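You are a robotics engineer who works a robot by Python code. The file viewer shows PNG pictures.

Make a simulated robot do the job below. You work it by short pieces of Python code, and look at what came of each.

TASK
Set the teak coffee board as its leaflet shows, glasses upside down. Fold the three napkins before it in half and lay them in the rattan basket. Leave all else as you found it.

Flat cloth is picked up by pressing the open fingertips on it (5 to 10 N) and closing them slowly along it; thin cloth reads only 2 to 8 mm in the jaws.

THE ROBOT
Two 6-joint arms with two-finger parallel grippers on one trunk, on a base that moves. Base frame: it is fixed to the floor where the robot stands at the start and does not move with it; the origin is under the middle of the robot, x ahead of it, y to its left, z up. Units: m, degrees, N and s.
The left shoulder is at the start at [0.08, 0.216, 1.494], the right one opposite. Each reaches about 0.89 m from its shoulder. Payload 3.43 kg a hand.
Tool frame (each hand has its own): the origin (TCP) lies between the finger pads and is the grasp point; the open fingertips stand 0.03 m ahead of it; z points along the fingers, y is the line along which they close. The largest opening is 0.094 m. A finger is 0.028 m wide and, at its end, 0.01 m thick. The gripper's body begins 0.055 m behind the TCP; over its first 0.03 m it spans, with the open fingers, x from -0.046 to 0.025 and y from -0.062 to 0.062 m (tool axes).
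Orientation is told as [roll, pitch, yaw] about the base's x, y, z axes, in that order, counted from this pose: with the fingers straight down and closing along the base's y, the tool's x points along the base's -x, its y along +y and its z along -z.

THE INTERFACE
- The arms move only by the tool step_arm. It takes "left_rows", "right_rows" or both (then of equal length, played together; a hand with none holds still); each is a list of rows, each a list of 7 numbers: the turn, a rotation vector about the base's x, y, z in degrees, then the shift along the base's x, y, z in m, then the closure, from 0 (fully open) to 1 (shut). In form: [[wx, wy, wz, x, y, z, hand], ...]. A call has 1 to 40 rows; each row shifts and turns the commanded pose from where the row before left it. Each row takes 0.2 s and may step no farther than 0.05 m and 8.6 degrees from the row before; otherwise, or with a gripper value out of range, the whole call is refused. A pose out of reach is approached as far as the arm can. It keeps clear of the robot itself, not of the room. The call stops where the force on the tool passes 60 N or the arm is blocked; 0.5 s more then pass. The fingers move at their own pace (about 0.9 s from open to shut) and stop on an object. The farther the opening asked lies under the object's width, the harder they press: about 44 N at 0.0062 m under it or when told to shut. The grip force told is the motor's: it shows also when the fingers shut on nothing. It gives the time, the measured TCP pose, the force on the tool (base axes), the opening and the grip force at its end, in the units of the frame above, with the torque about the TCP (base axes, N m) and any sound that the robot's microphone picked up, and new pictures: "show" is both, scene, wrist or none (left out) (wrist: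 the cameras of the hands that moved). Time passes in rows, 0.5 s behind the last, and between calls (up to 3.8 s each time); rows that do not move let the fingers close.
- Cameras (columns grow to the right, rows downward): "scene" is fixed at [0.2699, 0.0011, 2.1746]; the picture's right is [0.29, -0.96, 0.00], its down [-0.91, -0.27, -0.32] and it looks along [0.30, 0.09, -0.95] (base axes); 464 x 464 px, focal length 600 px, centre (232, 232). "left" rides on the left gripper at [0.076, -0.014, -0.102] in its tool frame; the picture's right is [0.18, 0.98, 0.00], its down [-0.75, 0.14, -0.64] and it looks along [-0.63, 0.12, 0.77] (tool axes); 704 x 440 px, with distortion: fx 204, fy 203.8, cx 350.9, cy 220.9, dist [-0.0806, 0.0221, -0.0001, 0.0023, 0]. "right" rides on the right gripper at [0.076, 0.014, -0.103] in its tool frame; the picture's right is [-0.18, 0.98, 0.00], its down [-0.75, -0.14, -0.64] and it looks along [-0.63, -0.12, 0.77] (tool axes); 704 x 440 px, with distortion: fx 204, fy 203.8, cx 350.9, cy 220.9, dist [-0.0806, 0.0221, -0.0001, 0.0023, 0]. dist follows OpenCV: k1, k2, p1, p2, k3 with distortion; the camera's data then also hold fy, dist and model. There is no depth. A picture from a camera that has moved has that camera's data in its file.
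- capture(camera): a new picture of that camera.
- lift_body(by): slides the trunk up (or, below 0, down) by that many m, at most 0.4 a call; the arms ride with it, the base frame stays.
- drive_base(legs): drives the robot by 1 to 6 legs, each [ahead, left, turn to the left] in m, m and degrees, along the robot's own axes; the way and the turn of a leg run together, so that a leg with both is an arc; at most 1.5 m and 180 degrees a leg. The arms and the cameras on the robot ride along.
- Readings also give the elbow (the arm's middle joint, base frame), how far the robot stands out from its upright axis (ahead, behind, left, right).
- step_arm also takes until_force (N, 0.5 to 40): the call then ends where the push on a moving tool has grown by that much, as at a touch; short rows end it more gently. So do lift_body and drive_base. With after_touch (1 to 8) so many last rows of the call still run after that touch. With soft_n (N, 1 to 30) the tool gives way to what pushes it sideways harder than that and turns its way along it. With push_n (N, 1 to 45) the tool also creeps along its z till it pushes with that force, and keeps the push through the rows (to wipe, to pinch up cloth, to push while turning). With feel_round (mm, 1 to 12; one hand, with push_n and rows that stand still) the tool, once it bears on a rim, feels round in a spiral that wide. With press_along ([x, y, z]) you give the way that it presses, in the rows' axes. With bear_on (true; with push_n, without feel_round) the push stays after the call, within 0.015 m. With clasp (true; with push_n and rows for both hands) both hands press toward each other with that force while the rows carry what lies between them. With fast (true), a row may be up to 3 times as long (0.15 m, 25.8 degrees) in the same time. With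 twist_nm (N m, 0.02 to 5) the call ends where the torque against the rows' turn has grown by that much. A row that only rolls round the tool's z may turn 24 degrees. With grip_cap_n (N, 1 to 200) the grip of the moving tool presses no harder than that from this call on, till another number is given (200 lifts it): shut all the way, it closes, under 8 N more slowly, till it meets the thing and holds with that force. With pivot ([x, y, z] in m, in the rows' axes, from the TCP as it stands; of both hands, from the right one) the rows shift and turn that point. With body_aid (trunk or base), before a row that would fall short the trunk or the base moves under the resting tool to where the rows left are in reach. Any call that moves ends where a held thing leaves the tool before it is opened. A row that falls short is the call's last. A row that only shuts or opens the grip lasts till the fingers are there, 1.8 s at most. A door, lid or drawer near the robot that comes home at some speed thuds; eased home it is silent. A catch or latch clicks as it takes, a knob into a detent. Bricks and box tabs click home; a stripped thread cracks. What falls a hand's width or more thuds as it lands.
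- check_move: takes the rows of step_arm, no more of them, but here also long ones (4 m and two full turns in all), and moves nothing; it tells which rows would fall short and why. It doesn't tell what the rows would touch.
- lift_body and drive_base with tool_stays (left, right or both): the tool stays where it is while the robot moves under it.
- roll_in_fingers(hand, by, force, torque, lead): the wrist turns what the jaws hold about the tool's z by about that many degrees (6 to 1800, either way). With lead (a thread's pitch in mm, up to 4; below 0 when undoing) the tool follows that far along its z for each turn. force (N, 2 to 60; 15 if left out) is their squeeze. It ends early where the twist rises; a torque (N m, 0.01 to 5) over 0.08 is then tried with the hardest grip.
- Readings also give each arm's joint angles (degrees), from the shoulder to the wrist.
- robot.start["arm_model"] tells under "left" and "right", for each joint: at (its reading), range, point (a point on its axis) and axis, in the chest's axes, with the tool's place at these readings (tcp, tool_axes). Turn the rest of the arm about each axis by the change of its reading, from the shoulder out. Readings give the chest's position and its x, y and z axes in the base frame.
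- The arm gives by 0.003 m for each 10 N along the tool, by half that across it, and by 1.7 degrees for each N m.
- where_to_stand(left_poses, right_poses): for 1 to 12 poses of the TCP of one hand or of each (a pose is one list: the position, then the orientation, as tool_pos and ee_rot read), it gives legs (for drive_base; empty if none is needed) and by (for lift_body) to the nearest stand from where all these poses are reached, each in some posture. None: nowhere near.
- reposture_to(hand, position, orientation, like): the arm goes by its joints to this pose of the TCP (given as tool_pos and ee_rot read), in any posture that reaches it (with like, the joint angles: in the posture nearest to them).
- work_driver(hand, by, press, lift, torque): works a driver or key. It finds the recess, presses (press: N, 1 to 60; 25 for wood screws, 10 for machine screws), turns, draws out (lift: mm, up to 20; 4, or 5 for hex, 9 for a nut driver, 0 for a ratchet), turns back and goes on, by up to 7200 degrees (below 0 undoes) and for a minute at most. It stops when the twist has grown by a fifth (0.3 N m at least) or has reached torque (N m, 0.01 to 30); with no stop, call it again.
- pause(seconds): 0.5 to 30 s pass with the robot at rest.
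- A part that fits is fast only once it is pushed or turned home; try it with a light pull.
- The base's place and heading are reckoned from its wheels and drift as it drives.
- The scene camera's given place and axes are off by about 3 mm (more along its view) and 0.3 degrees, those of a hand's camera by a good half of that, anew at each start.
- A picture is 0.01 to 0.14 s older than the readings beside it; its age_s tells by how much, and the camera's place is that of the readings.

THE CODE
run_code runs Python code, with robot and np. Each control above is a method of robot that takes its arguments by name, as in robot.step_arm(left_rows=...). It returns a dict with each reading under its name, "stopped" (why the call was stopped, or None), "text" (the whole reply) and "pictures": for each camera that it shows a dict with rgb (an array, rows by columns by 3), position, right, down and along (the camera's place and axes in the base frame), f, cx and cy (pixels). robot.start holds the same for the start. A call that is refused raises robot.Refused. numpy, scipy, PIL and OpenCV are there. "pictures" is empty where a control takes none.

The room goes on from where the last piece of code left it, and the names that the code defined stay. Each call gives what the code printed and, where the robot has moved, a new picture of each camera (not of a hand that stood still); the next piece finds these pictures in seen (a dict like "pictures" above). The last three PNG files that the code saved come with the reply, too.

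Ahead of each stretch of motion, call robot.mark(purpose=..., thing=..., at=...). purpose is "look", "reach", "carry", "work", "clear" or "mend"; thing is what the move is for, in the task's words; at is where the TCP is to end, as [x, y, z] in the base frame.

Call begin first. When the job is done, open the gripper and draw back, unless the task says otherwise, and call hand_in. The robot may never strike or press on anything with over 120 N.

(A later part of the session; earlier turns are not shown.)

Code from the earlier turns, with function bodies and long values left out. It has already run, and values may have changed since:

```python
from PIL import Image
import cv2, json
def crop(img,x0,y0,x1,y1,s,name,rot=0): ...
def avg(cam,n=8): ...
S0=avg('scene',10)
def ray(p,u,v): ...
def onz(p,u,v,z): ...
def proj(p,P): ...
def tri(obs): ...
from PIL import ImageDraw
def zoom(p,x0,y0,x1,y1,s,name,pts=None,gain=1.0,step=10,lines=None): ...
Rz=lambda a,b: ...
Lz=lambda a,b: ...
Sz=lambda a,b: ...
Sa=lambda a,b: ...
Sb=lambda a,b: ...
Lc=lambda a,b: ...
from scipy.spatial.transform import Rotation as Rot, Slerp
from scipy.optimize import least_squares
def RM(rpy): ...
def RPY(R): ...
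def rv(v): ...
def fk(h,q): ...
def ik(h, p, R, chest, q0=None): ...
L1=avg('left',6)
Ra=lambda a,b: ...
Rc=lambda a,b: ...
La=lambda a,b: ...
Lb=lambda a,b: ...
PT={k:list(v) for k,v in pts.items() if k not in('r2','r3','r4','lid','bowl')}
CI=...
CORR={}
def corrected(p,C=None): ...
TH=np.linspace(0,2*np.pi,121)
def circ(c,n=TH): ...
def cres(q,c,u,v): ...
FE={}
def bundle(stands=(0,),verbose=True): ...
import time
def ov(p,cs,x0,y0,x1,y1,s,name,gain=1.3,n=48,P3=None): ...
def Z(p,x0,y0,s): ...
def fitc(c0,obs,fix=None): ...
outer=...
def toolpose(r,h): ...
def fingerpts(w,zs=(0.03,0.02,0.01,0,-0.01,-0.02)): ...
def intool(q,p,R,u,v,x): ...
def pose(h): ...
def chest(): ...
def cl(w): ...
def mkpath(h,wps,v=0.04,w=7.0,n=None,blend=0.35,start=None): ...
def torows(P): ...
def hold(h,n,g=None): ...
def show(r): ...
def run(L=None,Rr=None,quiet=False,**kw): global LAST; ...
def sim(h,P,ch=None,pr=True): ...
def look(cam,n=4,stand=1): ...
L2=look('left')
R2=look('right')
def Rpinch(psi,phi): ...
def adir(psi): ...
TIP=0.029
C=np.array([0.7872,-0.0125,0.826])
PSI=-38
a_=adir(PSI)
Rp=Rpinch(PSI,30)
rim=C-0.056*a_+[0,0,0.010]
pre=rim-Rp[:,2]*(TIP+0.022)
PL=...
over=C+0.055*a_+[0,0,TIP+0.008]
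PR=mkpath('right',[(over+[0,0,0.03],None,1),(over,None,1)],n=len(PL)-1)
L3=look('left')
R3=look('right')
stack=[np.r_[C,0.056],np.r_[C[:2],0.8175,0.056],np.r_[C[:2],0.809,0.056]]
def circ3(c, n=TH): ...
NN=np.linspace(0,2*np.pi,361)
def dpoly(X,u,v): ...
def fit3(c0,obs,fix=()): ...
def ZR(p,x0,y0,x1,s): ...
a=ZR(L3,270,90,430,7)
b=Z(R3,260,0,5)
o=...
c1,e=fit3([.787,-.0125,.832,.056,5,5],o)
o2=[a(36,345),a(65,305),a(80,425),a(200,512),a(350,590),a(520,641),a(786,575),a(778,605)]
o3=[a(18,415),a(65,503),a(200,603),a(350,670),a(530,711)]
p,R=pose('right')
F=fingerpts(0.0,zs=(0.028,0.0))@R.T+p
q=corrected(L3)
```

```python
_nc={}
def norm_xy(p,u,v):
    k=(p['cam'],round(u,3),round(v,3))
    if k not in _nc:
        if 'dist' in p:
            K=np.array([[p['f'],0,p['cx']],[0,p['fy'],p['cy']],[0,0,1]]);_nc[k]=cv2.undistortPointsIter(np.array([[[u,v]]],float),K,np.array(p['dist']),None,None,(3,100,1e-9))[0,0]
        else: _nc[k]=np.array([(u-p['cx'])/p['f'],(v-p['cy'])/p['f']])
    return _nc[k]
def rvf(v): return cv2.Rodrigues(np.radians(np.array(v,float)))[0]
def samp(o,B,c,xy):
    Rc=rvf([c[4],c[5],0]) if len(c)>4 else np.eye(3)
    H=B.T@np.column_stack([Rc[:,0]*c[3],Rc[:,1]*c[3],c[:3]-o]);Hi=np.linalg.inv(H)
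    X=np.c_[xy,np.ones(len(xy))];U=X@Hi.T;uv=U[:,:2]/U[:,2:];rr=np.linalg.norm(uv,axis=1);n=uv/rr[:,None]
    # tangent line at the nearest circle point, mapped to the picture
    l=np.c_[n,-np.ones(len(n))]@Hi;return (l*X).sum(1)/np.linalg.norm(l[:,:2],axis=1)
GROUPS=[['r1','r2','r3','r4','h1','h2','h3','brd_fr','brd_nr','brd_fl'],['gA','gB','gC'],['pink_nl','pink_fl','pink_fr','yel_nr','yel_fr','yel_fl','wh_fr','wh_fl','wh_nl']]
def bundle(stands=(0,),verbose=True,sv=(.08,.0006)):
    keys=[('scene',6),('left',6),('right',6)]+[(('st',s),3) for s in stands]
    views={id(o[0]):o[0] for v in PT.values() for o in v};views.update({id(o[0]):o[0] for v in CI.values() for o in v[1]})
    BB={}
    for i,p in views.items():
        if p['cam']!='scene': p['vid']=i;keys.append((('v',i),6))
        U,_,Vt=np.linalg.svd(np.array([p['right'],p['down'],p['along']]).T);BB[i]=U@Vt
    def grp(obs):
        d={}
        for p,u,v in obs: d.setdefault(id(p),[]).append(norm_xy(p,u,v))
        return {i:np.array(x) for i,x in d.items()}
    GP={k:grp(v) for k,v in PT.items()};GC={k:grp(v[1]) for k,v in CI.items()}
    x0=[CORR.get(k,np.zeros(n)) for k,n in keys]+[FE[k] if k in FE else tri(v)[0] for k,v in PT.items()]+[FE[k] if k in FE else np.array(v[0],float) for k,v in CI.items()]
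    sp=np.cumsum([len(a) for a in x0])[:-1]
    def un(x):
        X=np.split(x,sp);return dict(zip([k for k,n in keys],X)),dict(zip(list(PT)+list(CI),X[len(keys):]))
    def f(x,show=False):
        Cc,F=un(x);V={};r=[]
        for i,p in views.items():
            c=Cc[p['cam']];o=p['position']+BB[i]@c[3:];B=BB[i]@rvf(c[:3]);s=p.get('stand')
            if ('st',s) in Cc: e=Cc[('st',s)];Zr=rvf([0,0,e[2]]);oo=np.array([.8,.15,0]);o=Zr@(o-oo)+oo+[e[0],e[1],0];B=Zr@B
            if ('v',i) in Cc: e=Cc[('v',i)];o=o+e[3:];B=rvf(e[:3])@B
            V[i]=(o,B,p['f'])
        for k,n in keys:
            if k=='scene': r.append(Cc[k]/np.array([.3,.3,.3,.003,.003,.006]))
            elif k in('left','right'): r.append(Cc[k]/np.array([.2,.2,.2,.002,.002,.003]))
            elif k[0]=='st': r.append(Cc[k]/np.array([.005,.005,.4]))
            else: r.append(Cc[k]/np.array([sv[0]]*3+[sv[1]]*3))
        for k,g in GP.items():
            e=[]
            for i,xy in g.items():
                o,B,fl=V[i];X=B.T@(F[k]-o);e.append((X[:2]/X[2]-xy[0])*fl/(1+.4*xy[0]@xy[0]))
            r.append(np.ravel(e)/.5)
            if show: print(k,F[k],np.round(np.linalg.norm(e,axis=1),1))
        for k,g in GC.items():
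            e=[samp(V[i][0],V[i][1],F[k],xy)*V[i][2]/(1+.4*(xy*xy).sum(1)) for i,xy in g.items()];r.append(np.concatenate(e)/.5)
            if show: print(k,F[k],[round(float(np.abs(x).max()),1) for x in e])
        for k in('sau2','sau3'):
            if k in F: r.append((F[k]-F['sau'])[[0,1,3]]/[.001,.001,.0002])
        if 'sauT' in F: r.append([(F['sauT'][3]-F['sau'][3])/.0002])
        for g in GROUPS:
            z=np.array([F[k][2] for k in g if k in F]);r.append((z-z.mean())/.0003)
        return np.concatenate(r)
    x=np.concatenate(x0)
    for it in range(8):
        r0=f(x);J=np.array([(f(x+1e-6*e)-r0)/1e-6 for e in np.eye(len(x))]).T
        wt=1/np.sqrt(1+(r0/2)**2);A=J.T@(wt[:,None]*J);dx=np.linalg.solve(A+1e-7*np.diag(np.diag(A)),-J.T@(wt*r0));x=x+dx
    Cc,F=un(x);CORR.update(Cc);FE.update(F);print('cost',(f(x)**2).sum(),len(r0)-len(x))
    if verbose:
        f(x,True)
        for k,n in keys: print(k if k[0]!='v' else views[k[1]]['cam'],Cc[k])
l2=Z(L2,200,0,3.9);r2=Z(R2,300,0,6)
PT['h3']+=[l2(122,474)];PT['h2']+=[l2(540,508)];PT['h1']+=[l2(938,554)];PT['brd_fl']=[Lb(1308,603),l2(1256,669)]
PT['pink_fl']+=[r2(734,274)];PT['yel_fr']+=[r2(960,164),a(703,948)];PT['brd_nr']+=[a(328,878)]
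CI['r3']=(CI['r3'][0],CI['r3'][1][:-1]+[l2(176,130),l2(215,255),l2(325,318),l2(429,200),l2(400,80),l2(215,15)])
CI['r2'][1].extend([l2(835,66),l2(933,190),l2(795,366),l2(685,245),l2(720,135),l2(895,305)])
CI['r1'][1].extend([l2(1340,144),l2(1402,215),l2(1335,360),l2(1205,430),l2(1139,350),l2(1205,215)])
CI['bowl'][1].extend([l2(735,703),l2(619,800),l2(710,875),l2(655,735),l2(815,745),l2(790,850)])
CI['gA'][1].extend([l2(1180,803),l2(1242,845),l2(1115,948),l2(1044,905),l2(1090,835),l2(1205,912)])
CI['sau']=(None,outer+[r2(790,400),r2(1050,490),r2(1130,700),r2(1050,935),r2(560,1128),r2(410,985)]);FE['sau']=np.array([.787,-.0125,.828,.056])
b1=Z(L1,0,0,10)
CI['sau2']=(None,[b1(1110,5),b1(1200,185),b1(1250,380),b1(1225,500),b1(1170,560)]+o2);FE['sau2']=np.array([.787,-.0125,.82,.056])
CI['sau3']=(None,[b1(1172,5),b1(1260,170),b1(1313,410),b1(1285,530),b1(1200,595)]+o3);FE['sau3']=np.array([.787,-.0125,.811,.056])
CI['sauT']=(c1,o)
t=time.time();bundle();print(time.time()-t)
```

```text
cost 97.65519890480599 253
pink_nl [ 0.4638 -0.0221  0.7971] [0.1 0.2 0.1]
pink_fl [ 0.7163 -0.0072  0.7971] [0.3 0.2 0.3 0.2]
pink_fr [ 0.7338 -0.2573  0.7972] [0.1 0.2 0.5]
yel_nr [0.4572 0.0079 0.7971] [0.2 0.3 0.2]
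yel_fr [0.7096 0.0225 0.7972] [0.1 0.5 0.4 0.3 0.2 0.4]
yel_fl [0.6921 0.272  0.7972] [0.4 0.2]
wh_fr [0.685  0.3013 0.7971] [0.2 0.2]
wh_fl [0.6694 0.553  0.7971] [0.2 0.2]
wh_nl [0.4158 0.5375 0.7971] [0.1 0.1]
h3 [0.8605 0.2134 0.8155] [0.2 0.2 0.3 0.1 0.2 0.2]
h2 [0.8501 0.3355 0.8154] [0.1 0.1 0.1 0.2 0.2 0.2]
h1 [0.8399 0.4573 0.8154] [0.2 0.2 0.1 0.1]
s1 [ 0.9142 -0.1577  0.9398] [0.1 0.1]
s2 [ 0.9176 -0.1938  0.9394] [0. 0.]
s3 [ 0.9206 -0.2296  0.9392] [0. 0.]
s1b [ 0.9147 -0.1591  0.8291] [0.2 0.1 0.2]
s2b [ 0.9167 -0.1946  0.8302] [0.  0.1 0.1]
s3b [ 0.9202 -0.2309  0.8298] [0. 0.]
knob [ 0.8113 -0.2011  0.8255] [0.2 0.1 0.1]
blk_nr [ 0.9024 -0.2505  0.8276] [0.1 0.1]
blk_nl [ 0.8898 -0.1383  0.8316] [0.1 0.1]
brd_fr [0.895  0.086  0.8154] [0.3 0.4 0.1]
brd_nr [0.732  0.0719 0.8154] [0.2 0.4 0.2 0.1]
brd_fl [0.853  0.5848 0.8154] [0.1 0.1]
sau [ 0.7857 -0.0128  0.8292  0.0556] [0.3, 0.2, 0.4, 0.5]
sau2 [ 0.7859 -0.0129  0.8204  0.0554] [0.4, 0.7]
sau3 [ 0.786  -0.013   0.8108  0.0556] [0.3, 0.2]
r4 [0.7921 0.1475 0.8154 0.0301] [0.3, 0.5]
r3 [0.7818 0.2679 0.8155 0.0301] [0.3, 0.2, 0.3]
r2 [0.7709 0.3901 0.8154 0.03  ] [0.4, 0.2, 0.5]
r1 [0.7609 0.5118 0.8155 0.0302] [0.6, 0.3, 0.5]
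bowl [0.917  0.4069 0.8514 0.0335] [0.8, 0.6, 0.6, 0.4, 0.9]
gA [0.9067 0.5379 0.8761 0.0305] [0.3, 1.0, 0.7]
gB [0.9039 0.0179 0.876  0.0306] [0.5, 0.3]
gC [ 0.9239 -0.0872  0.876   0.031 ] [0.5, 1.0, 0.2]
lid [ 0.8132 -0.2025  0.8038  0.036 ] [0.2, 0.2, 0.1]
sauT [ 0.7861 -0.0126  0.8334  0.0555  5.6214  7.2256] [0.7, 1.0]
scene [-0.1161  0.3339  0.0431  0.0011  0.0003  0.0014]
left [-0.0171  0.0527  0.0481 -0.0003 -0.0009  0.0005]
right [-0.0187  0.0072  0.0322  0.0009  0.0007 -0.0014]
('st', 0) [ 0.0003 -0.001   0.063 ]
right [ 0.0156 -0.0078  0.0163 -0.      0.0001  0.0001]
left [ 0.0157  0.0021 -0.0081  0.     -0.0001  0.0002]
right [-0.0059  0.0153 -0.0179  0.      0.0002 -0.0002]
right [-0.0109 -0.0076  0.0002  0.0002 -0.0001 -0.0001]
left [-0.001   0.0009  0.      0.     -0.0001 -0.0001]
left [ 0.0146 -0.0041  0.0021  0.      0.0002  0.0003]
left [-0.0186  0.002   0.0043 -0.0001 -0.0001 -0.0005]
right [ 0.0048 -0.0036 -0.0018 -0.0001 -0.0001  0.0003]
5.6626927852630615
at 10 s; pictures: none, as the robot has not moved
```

```python
def rect(p,fwd,up,fov,size,name,pts3=None,gain=1.3,W=None):
    # re-render a hand picture as an upright pinhole view
    q=corrected(p);z=np.array(fwd,float)-q['position'];z/=np.linalg.norm(z);x=np.cross(z,up);x/=np.linalg.norm(x);y=np.cross(z,x)
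    w,h=size;f=w/2/np.tan(np.radians(fov/2));U,V=np.meshgrid(np.arange(w)-w/2,np.arange(h)-h/2)
    D=U[...,None]/f*x+V[...,None]/f*y+z;m=proj(q,D.reshape(-1,3)+q['position']).reshape(h,w,2).astype(np.float32)
    img=np.clip(255*(p['rgb']/255.)**(1/gain),0,255).astype(np.uint8)
    im=Image.fromarray(cv2.remap(img,m[...,0],m[...,1],cv2.INTER_CUBIC));d=ImageDraw.Draw(im)
    if pts3 is not None:
        for P in pts3:
            e=P-q['position'];u,v=f*e@x/(e@z)+w/2,f*e@y/(e@z)+h/2;d.ellipse([u-1.5,v-1.5,u+1.5,v+1.5],fill=(255,0,0))
    im.save(name)
    def back(u,v):
        m=proj(q,q['position']+(u-w/2)/f*x+(v-h/2)/f*y+z)[0];return (p,float(m[0]),float(m[1]))
    return back
UP=np.array([0,0,1.])
cT=FE['sauT'];p,R=pose('right')
F=np.array([[x,y,z] for x in(-.013,.013) for y in(-.008,0,.008) for z in(.028,)])@R.T+p
bk=rect(L3,[0.78,-0.005,0.828],UP,50,(1400,700),'a.png',np.vstack([circ3(cT,NN[::10]),F]))
print(corrected(L3)['position'])
```

```text
[0.6797 0.1681 0.8972]
at 10 s; pictures: a.png
```

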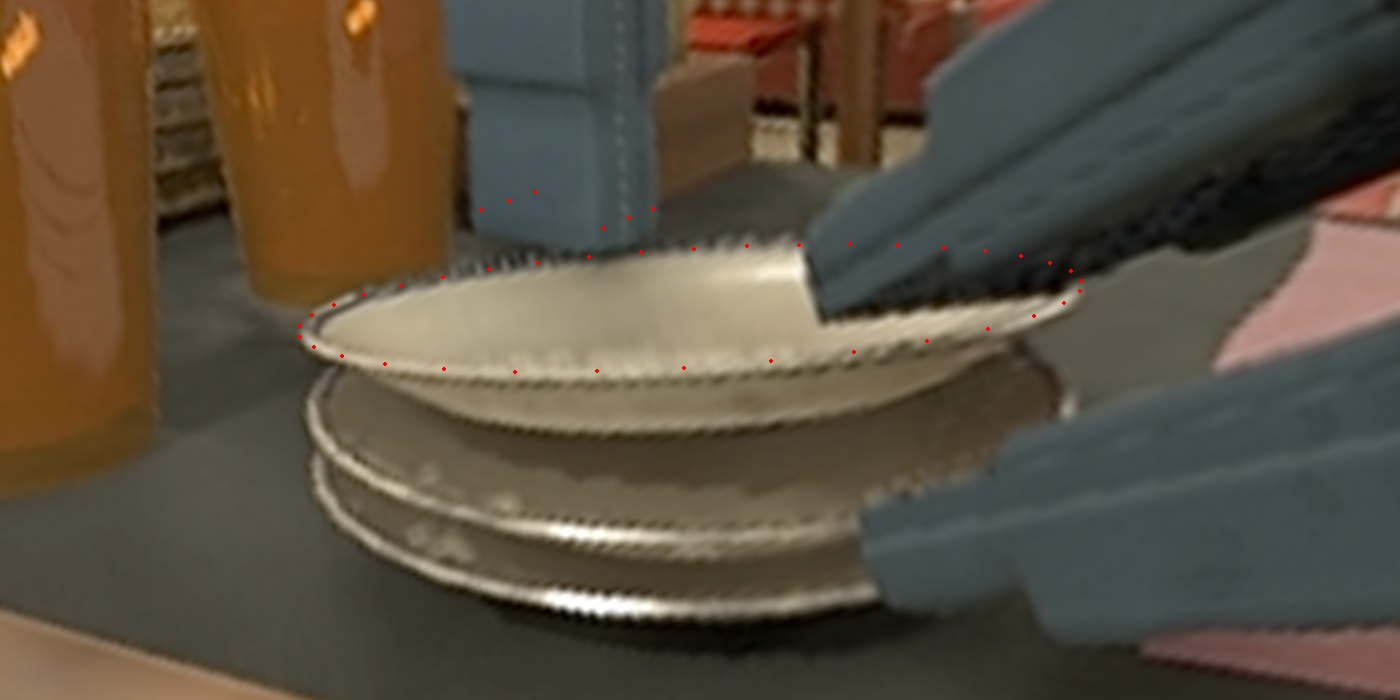

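```python
Rt=rv([cT[4],cT[5],0]);q=corrected(L3)
sil=[bk(*x) for x in[(380,380),(440,410),(520,429),(620,435),(720,432),(820,418),(900,395),(960,365),(990,347)]]
for _,u,v in sil:
    o,d=ray(q,u,v);o=Rt.T@(o-cT[:3]);d=Rt.T@d
    print([ (h,round(1000*np.linalg.norm((o+d*(-h/1000-o[2])/d[2])[:2]),1)) for h in(2,4,6,8,10,12,14)])
p,R=pose('left');print((np.array([[0,0,.03]])@R.T+p), circ3(cT,np.radians([PSI+180])),circ3(np.r_[FE['sau2'],0,0],np.radians([PSI+180])))
```

```text
[(2, np.float64(55.8)), (4, np.float64(50.4)), (6, np.float64(46.7)), (8, np.float64(45.3)), (10, np.float64(46.3)), (12, np.float64(49.5)), (14, np.float64(54.7))]
[(2, np.float64(66.2)), (4, np.float64(58.7)), (6, np.float64(51.8)), (8, np.float64(45.8)), (10, np.float64(41.1)), (12, np.float64(38.2)), (14, np.float64(37.4))]
[(2, np.float64(73.6)), (4, np.float64(65.6)), (6, np.float64(57.8)), (8, np.float64(50.3)), (10, np.float64(43.2)), (12, np.float64(36.7)), (14, np.float64(31.3))]
[(2, np.float64(77.0)), (4, np.float64(68.8)), (6, np.float64(60.7)), (8, np.float64(52.6)), (10, np.float64(44.6)), (12, np.float64(36.6)), (14, np.float64(28.9))]
[(2, np.float64(77.9)), (4, np.float64(69.7)), (6, np.float64(61.6)), (8, np.float64(53.4)), (10, np.float64(45.2)), (12, np.float64(37.1)), (14, np.float64(28.9))]
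[(2, np.float64(75.6)), (4, np.float64(67.5)), (6, np.float64(59.5)), (8, np.float64(51.5)), (10, np.float64(43.7)), (12, np.float64(36.3)), (14, np.float64(29.3))]
[(2, np.float64(69.9)), (4, np.float64(62.0)), (6, np.float64(54.3)), (8, np.float64(47.1)), (10, np.float64(40.6)), (12, np.float64(35.2)), (14, np.float64(31.4))]
[(2, np.float64(61.1)), (4, np.float64(53.9)), (6, np.float64(47.6)), (8, np.float64(42.6)), (10, np.float64(39.4)), (12, np.float64(38.5)), (14, np.float64(40.1))]
[(2, np.float64(56.3)), (4, np.float64(50.1)), (6, np.float64(45.6)), (8, np.float64(43.1)), (10, np.float64(43.1)), (12, np.float64(45.4)), (14, np.float64(49.9))]
[[0.7275 0.0332 0.8456]] [[0.7429 0.0211 0.8422]] [[0.7422 0.0212 0.8204]]
at 10 s; pictures: none, as the robot has not moved
```

```python
TIP=0.032
Rp=Rpinch(PSI,33);zt,yt=Rp[:,2],Rp[:,1]
rim=np.array([0.7429,0.0211,0.841])
g1=rim+yt*0.003+zt*(0.011-TIP)
P=mkpath('left',[(g1-zt*0.019,Rp,None),(g1,Rp,None)],v=0.008,blend=0.2)
robot.mark(purpose="reach",thing="top saucer",at=list(map(float,g1)))
run(torows(P));print(g1)
L4=look('left')
p,R=pose('left')
bk=rect(L4,[0.775,-0.005,0.828],UP,55,(1400,700),'a.png',circ3(cT,NN[::10]))
```

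```text
left [0.7305, 0.0318, 0.8556] [57.2, -0.1, -128.0] w 0.0172 gf 0.0 F [2.4, -1.1, 2.4] q [-44.9, -8.3, 0.0, 95.4, -11.3, -30.6, -76.5]
right [0.8307, -0.0455, 0.8616] [-0.1, 0.2, 0.0] w 0.0 gf 34.2 F [-1.0, 0.4, -1.0] q [-4.6, 15.3, 0.0, 85.4, -0.1, -101.0, 4.6]
t 11.6 chest [0.3025, 0.1339, 1.3836] stopped None
>> left joints allow a turn about the tool's z of: [90.0, -250.0]
[0.7303 0.0309 0.855 ]
at 12 s; pictures: scene, left, a.png
```

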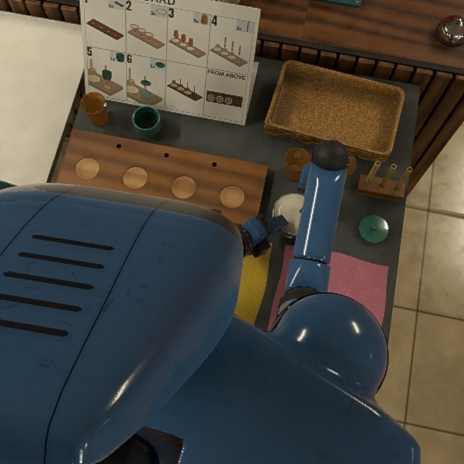

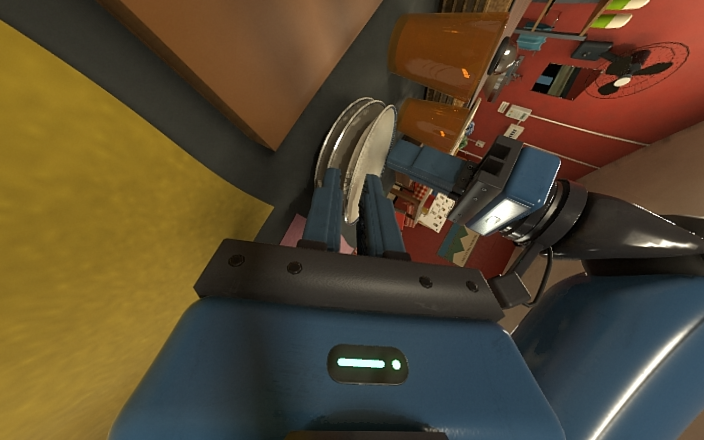

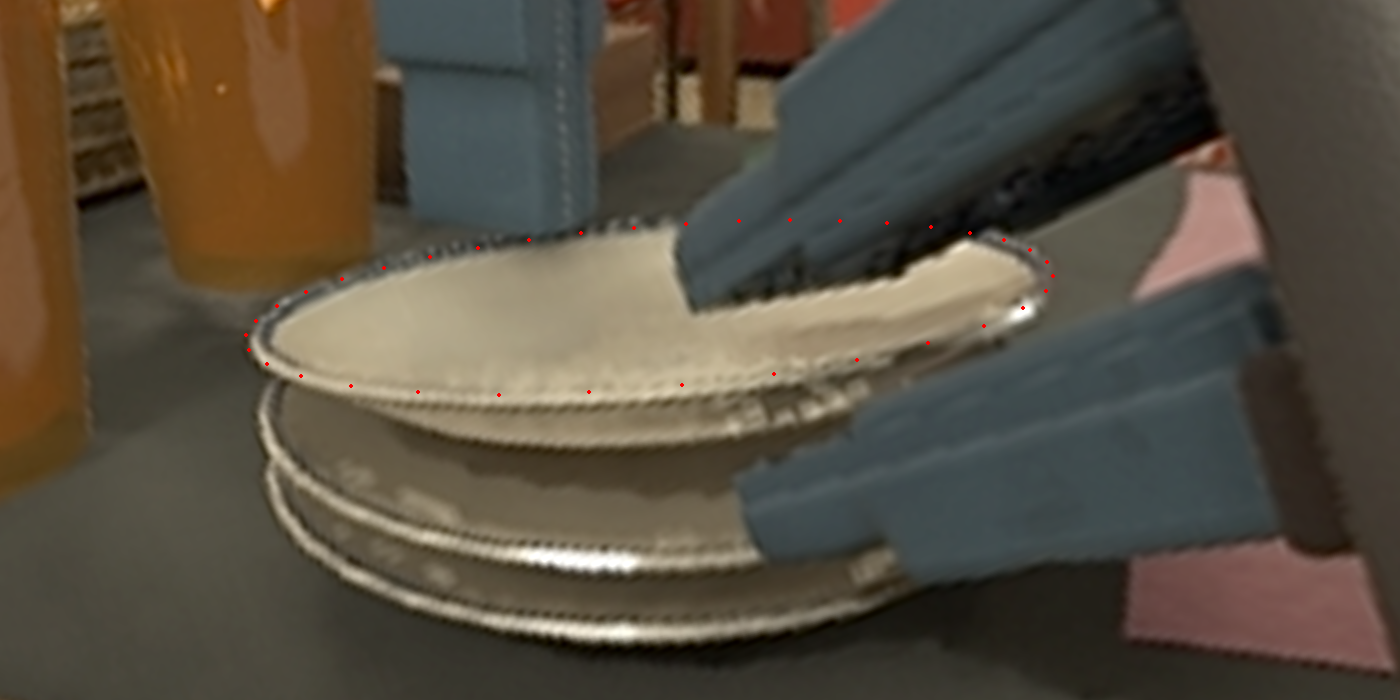

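```python
run(hold('left',1,1.0))
robot.mark(purpose="carry",thing="top saucer",at=[0.71,0.055,0.885])
p,R=pose('left');pr,Rr_=pose('right')
PR=mkpath('right',[(pr+[0,0,0.045],None,None)],n=4)
PL=mkpath('left',[(p+[0,0,0.012],None,None),(p+[0,0,0.03]-a_*0.03,None,None)],n=5)
run(hold('left',1)+torows(PL),torows(PR))
L5=look('left')
p,R=pose('left')
bk=rect(L5,p+R[:,2]*0.065,UP,60,(1400,700),'a.png')
```

```text
left [0.7306, 0.0311, 0.8554] [55.6, -0.1, -128.0] w 0.0033 gf 44.3 F [1.7, -1.2, 1.4] q [-44.9, -7.8, 0.0, 95.8, -10.5, -32.9, -77.2]
right [0.8308, -0.0458, 0.8635] [0.0, 0.2, 0.0] w 0.0 gf 34.3 F [0.3, 0.5, 1.5] q [-4.5, 15.3, 0.0, 85.8, 0.0, -101.3, 4.5]
t 13.4 chest [0.3026, 0.134, 1.3836] stopped None
>> left joints allow a turn about the tool's z of: [90.0, -250.0]
left [0.7065, 0.0498, 0.8859] [56.7, -0.1, -128.0] w 0.0026 gf 43.8 F [1.9, -1.1, 0.7] q [-45.8, -13.3, 0.0, 105.7, -10.8, -36.4, -76.9]
right [0.8308, -0.046, 0.9066] [-0.1, 0.2, 0.0] w 0.0 gf 33.7 F [-0.4, 0.9, -3.2] q [-4.5, 16.3, 0.0, 92.1, -0.1, -108.7, 4.5]
t 15.7 chest [0.3026, 0.134, 1.3836] stopped None
>> left joints allow a turn about the tool's z of: [90.0, -250.0]
>> right joints allow a turn about the tool's z of: [160.0, -170.0]
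at 16 s; pictures: scene, right, left, a.png
```

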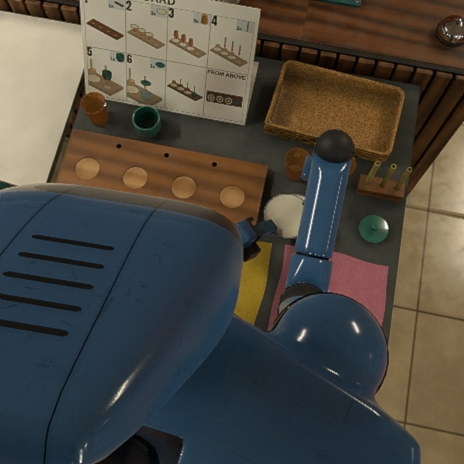

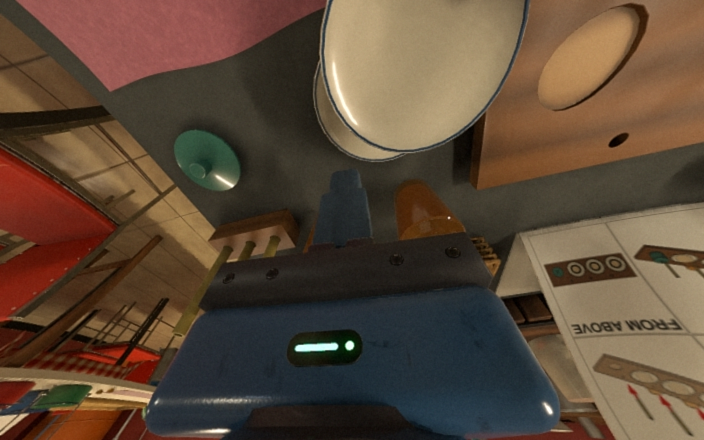

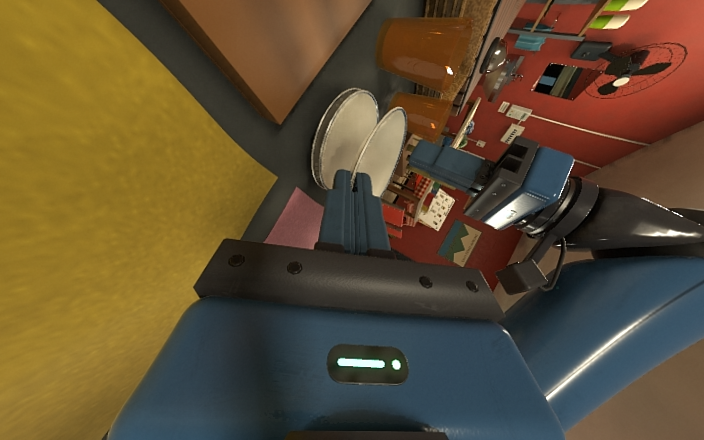

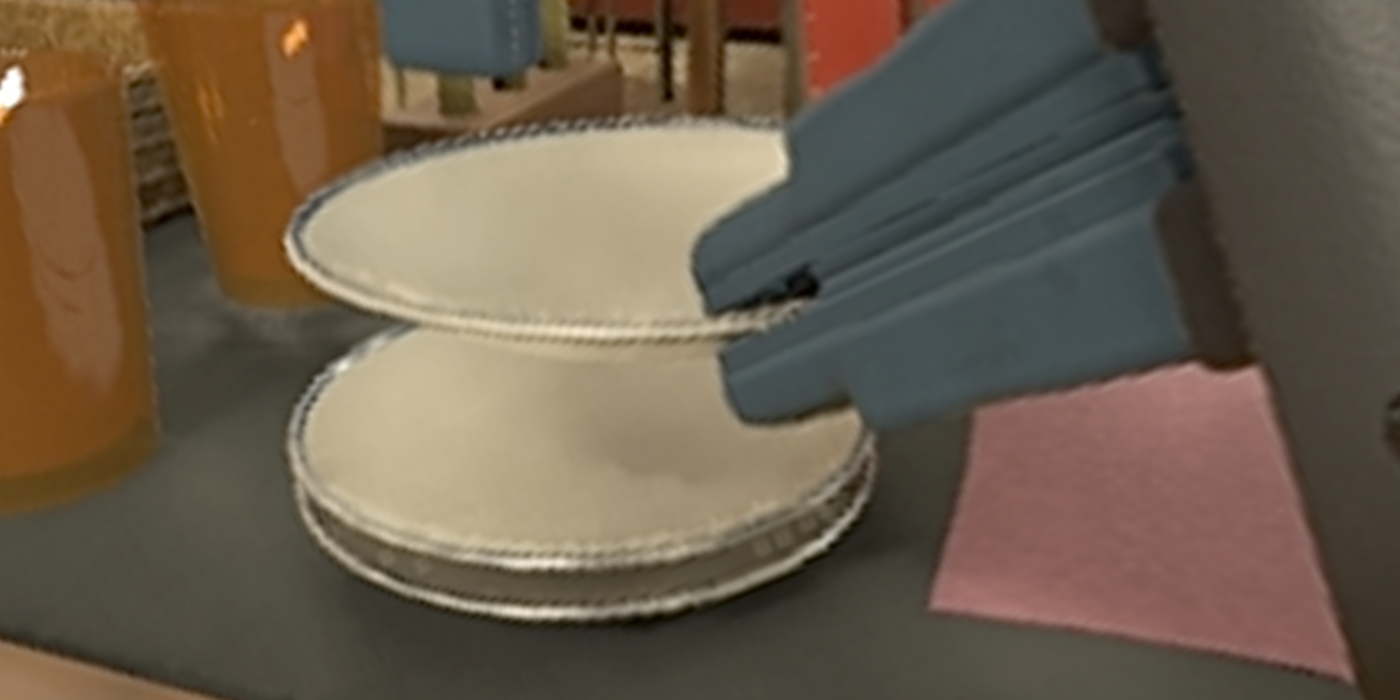

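```python
R5=look('right')
def snap(p,c,ang,half=2.5,pol=-1):
    # strongest bright-to-dark step going outward, near the projected circle
    from scipy.ndimage import map_coordinates,gaussian_filter
    q=corrected(p);g=gaussian_filter(p['rgb'].astype(float).mean(2),0.5);X=proj(q,circ3(c,ang));X2=proj(q,circ3(c,ang+1e-3));ce=proj(q,c[:3])[0];out=[]
    for x,x2 in zip(X,X2):
        t=(x2-x)/np.linalg.norm(x2-x);n=np.array([t[1],-t[0]]);n*=np.sign(n@(x-ce))
        if not(4<x[0]<g.shape[1]-4 and 4<x[1]<g.shape[0]-4): continue
        s=np.arange(-half,half+.01,.1);v=np.mean([map_coordinates(g,(x+k*t+s[:,None]*n)[:,::-1].T,order=3) for k in(-1,0,1)],0);d=pol*np.gradient(v);i=d.argmax()
        if 0<i<len(s)-1: out.append((p,*(x+s[i]*n)))
    return out
o=[bk(*x) for x in[(284,238),(320,190),(400,152),(520,125),(680,113),(770,116),(320,290),(420,325),(550,343),(680,338)]]
b=Z(R5,300,0,5)
c,e=fit3([.762,.006,.864,.0556,5,6],o,fix=(3,));print(c,e)
q=corrected(R5)
zoom(R5,300,0,550,175,5,'a.png',pts=proj(q,circ3(c,NN[::10])))
cH=c;oH=o
```

```text
[ 0.7675 -0.0008  0.8666  0.0556 -0.6418  1.3537] [ 0.  -0.   0.1 -0.1 -0.1  0.1 -0.  -0.1  0.3 -0.2]
at 16 s; pictures: a.png
```

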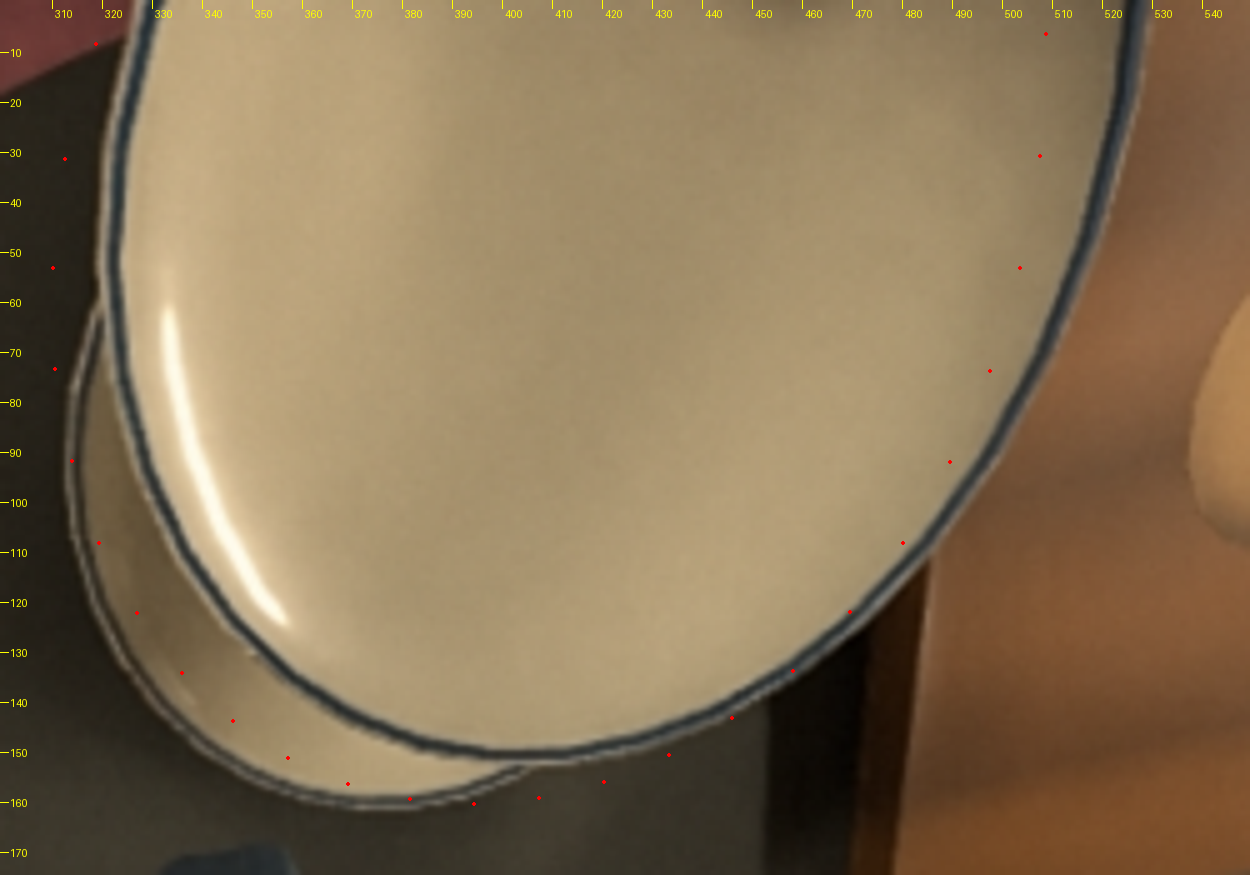

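```python
o=oH+[b(*x) for x in[(135,5),(98,260),(130,460),(230,640),(420,756),(560,767),(760,712),(935,555),(1085,290),(1148,5)]]
c,e=fit3(cH,o,fix=(3,));print(c,e)
c2,e=fit3(c,o);print(c2,e)
def inhand(c):
    p,R=pose('left');n=rv([c[4],c[5],0])[:,2];return R.T@(c[:3]-p),R.T@n
hc,hn=inhand(c);print(hc,hn,'level at phi',np.degrees(np.arctan2(-hn[2],hn[1])))
```

```text
[0.7629 0.0056 0.8688 0.0556 0.5276 1.254 ] [-1.7 -0.7  0.   0.4  0.6  0.7 -0.7 -0.4 -0.  -0.9 -1.  -0.8 -0.8 -0.4 -0.8 -0.8  1.4  0.3  0.1 -1.6]
[0.763  0.0056 0.8692 0.0551 0.2509 1.2081] [-1.2 -0.8 -0.3 -0.   0.1  0.2 -0.1  0.1  0.4 -0.4  0.2  0.1 -0.1  0.1 -0.4 -0.5  1.7  0.7  0.7 -0.6]
[-0.0001  0.0251  0.0693] [ 0.0045  0.8482 -0.5297] level at phi 31.987008428153107
at 16 s; pictures: none, as the robot has not moved
```

```python
p,R=pose('left')
F=np.array([[.013,y,z] for y in(-.0013,.0013) for z in(.032,.02,.01,0,-.01)]+[[.013,-.011,.032]])@R.T+p
bk=rect(L5,p+R[:,2]*0.055,UP,52,(1400,700),'a.png',np.vstack([circ3(c2,NN[::6]),F]))
zoom(R5,300,0,550,175,5,'b.png',pts=proj(corrected(R5),circ3(c2,NN[::6])))
```

```text
at 16 s; pictures: a.png, b.png
```

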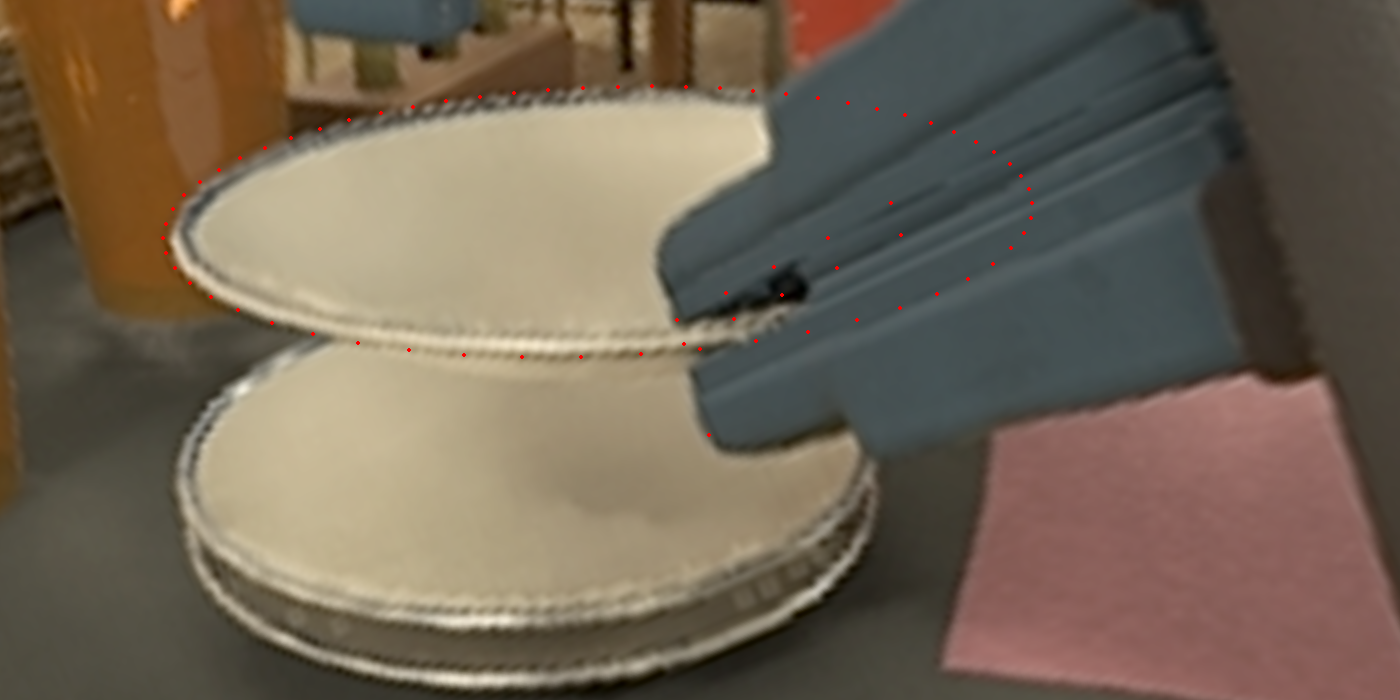

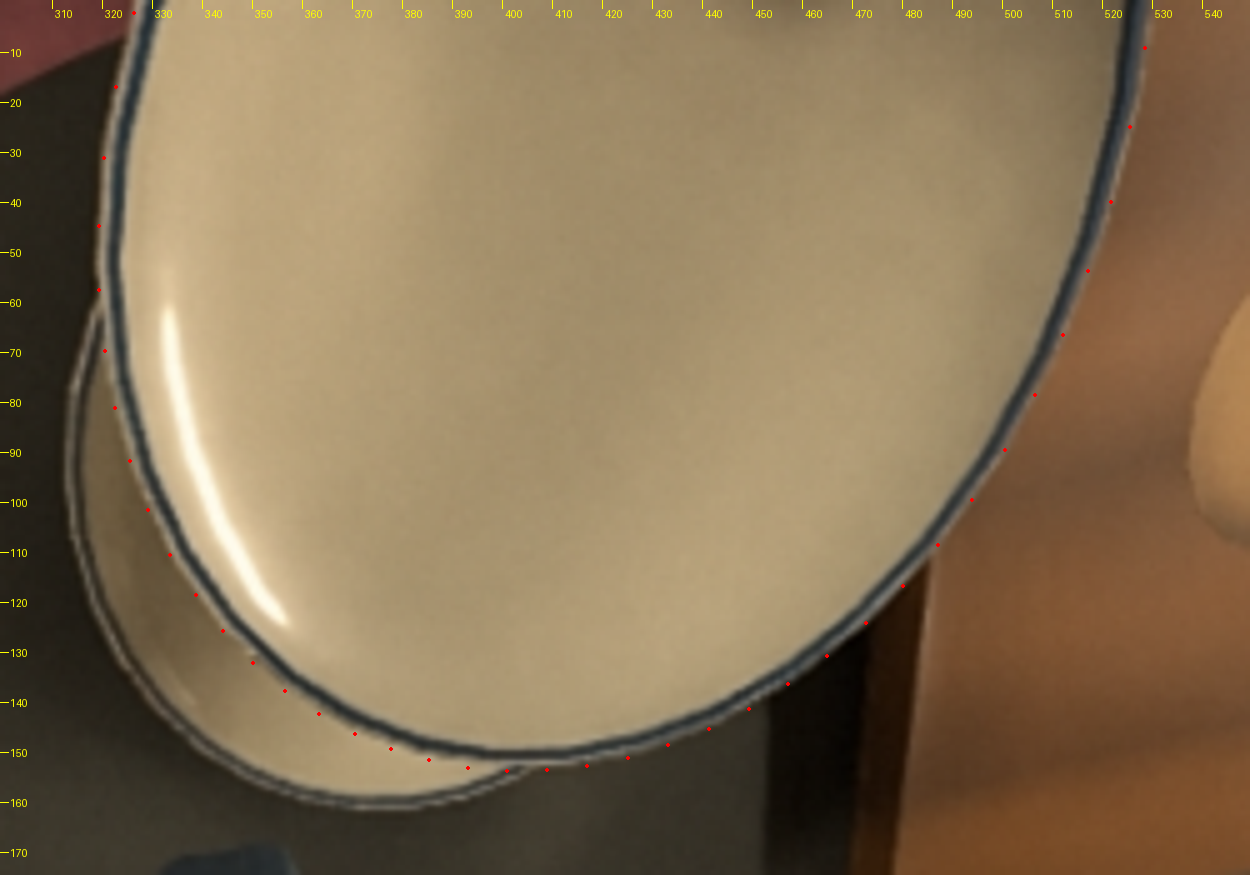

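```python
hc=np.array([0,0.0255,0.0693]);PHI0=31.0
def placepose(k,psi,hc,phi0,tilt=3.5,dz=0.0,dxy=(0,0)):
    a=adir(psi);R=Rpinch(psi,phi0+tilt);t=np.radians(tilt)
    n=a*np.sin(t)+UP*np.cos(t);u=a*np.cos(t)-UP*np.sin(t)
    foot=np.r_[FE[k][:2]+dxy,0.8124+dz]+a*0.028
    return foot-u*0.028+n*0.0145-R@hc,R
pt,Rt_=placepose('r1',20,hc,PHI0)
p,R=pose('left')
P=mkpath('left',[(p+[0,0.03,0.012],None,None),(pt+[0,-0.03,0.035],Rt_,None),(pt+[0,0,0.012],Rt_,None)],v=0.038)
sim('left',P);print(pt)
robot.mark(purpose="carry",thing="top saucer",at=list(map(float,pt)))
run(torows(P))
L6=look('left')
p,R=pose('left')
def heldc(hc,phi0,r=0.0556):
    p,R=pose('left');n=R@np.array([0,np.cos(np.radians(phi0)),-np.sin(np.radians(phi0))]);v=np.cross(UP,n);w=v/max(np.linalg.norm(v),1e-9)*np.degrees(np.arcsin(np.linalg.norm(v)))
    return np.r_[p+R@hc,r,w[:2]]
def ring(k,r=None,n=40): return circ(np.r_[FE[k][:3],r or FE[k][3]],np.linspace(0,2*np.pi,n))
bk=rect(L6,FE['r1'][:3]+[0.01,-0.02,0.01],UP,75,(1400,800),'a.png',np.vstack([circ3(heldc(hc,PHI0),NN[::8]),ring('r1'),ring('r2'),ring('h1',.007,12),ring('h2',.007,12),[FE['brd_fl']]]))
```

```text
left 14 rows; err 0.0 elbow z 1.023 max dq 8 end q [  28.  -28.  112.   13.  -29. -106.] min [ -46.  -33.  106.  -16.  -37. -106.] max [ 28. -13. 119.  13. -29. -70.]
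[0.6945 0.4877 0.8468]
left [0.6949, 0.446, 0.878] [55.4, 0.1, -72.9] w 0.0026 gf 44.0 F [0.4, 0.7, 0.9] q [17.0, -31.2, 0.0, 117.0, -0.1, -30.4, -90.0]
right [0.8309, -0.0459, 0.9065] [-0.1, 0.2, 0.0] w 0.0 gf 34.4 F [-0.4, 0.9, -3.3] q [-4.5, 16.3, 0.0, 92.2, -0.1, -108.7, 4.5]
t 18.5 chest [0.3029, 0.1342, 1.3836] stopped None
>> left hand out of reach, approached as far as the arm can: row 12 (row 12: the arm would meet the robot's body; short by 0.004 m and 1.0 degrees)
>> left joints allow a turn about the tool's z of: [80.0, 0.0]
at 19 s; pictures: scene, left, a.png
```

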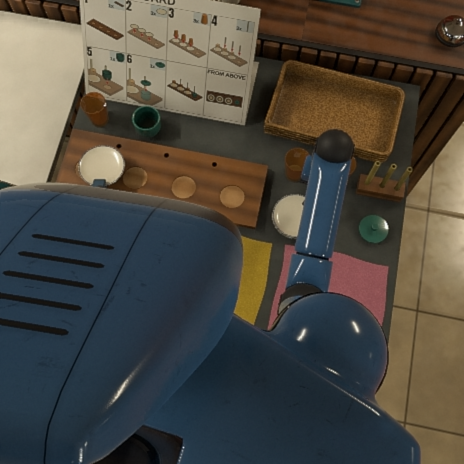

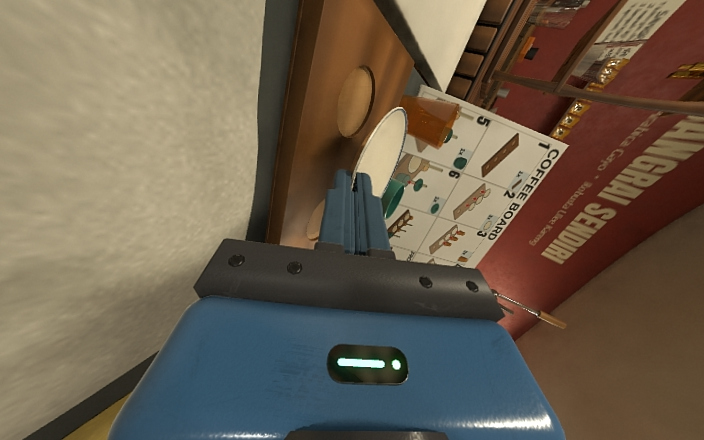

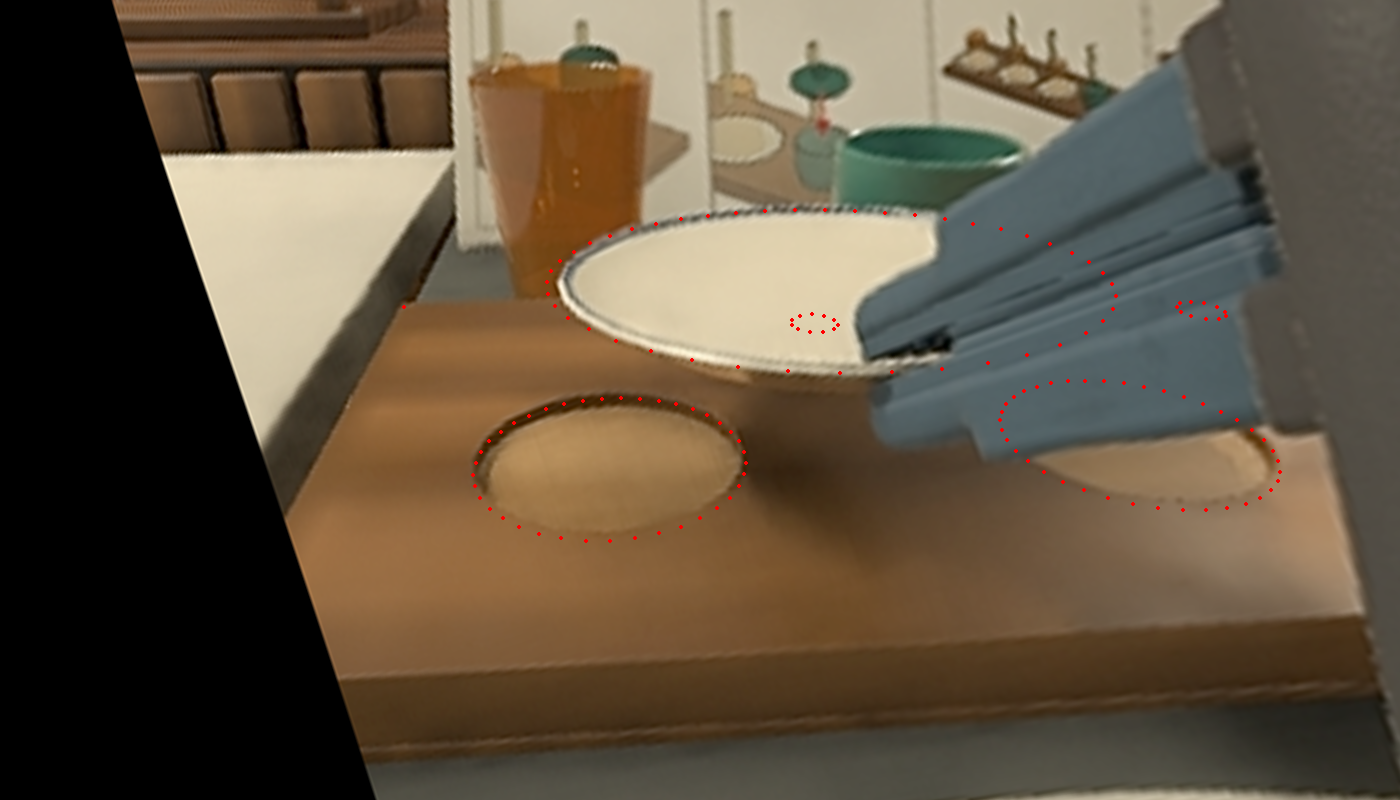

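```python
def fithand(obs,x0=(0,0.022,31.,0.),y0=-0.001):
    # near rim point in the jaws: sideways swing, depth, pitch, roll
    V={id(o[0]):corrected(o[0]) for o in obs};p,R=pose('left')
    def mk(x):
        ph=np.radians(x[2]);u=np.array([0,np.sin(ph),np.cos(ph)]);n=np.array([0,np.cos(ph),-np.sin(ph)]);Q=rv(u*x[3])
        hc=np.array([x[0],y0,x[1]])+0.0553*u;n=R@(Q@n);v=np.cross(UP,n);w=v/max(np.linalg.norm(v),1e-9)*np.degrees(np.arcsin(np.linalg.norm(v)))
        return hc,np.r_[p+R@hc,0.0553,w[:2]]
    def f(x):
        X={i:proj(q,circ3(mk(x)[1],NN)) for i,q in V.items()};return [dpoly(X[id(p_)],u,v) for p_,u,v in obs]+[x[3]/2]
    s=least_squares(f,x0,x_scale=[1e-3,1e-3,1,1]);print(s.x,np.round(s.fun,1));return mk(s.x)[0],s.x[2],mk(s.x)[1]
o=[bk(*x) for x in[(556,285),(580,250),(640,225),(720,210),(820,204),(920,210),(590,328),(660,354),(750,370),(850,374)]]
hc,PHI0,cc=fithand(o);print(hc,PHI0)
print(fitc(FE['r1'],[bk(*x) for x in[(474,465),(520,413),(620,394),(720,418),(745,460),(700,513),(600,537),(510,515)]],{2:0.8154}))
for psi in(35,45):
    pt,Rt_=placepose('r1',psi,hc,PHI0)
    P=mkpath('left',[(pt+[0,0,0.010],Rt_,None)],v=0.02,w=6);sim('left',P);print(robot.check_move(left_rows=torows(P+[(pt,Rt_,1),(pt-adir(psi)*0.03+[0,0,.005],Rt_,1)]))['text'])
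```

```text
[-0.0032  0.0353 32.965  -1.1443] [-0.   0.1 -0.1 -0.2 -0.   0.4  0.1 -0.1  0.1  0.2 -0.6]
[-0.0032  0.0291  0.0817] 32.96501639816322
(array([0.7633, 0.512 , 0.8154, 0.0306]), array([ 0.1, -0.5,  0.2,  0. ,  0.2, -0.1, -0.6,  0.4]))
left 5 rows; err 0.0 elbow z 1.047 max dq 13 end q [  7. -28. 114. -35. -41. -45.] min [  7. -31. 114. -35. -41. -90.] max [ 17. -28. 117.  -0. -30. -45.]
every row is in reach
left 7 rows; err 0.0 elbow z 1.038 max dq 15 end q [ -3. -24. 111. -46. -56. -26.] min [ -3. -31. 111. -46. -56. -90.] max [ 17. -24. 117.  -0. -30. -26.]
every row is in reach
at 19 s; pictures: scene
```

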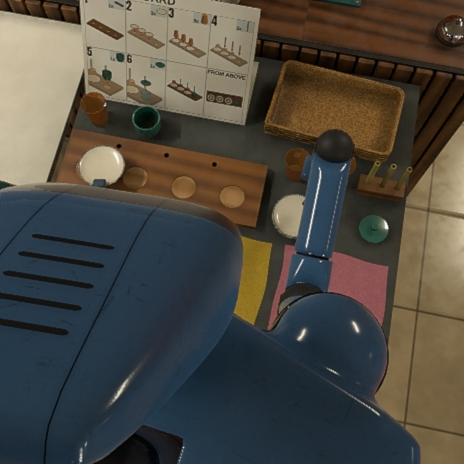

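```python
S6=look('scene',8)
c0=heldc(np.array([0,0.0255,0.0693]),31.)
os_=snap(S6,c0,np.radians(np.r_[-110:150:12]),half=2.5)
hc,PHI0,cc=fithand(o+os_);print(hc,PHI0,cc)
zoom(S6,65,130,135,200,14,'a.png',pts=np.vstack([proj(corrected(S6),circ3(cc,NN[::6]))]),gain=1.2)
zoom(S0,65,130,135,200,14,'b.png',pts=proj(corrected(S0),ring('r1')),gain=1.2)
```

```text
[-0.0009  0.0165 29.3086 -3.3691] [ 0.5  2.3  2.   1.  -0.3 -1.9 -0.1  1.   2.3  3.   0.8  1.2  0.2  1.  -0.6 -0.8 -0.9 -1.2 -1.1 -1.  -1.  -1.  -0.9 -0.9 -0.8 -0.9 -1.  -1.  -1.4
 -2.  -1.8 -2.  -1.7]
[-0.0009  0.0261  0.0647] 29.30860926611129 [ 0.7602  0.4651  0.8627  0.0553 -4.6834  4.0887]
at 19 s; pictures: a.png, b.png
```

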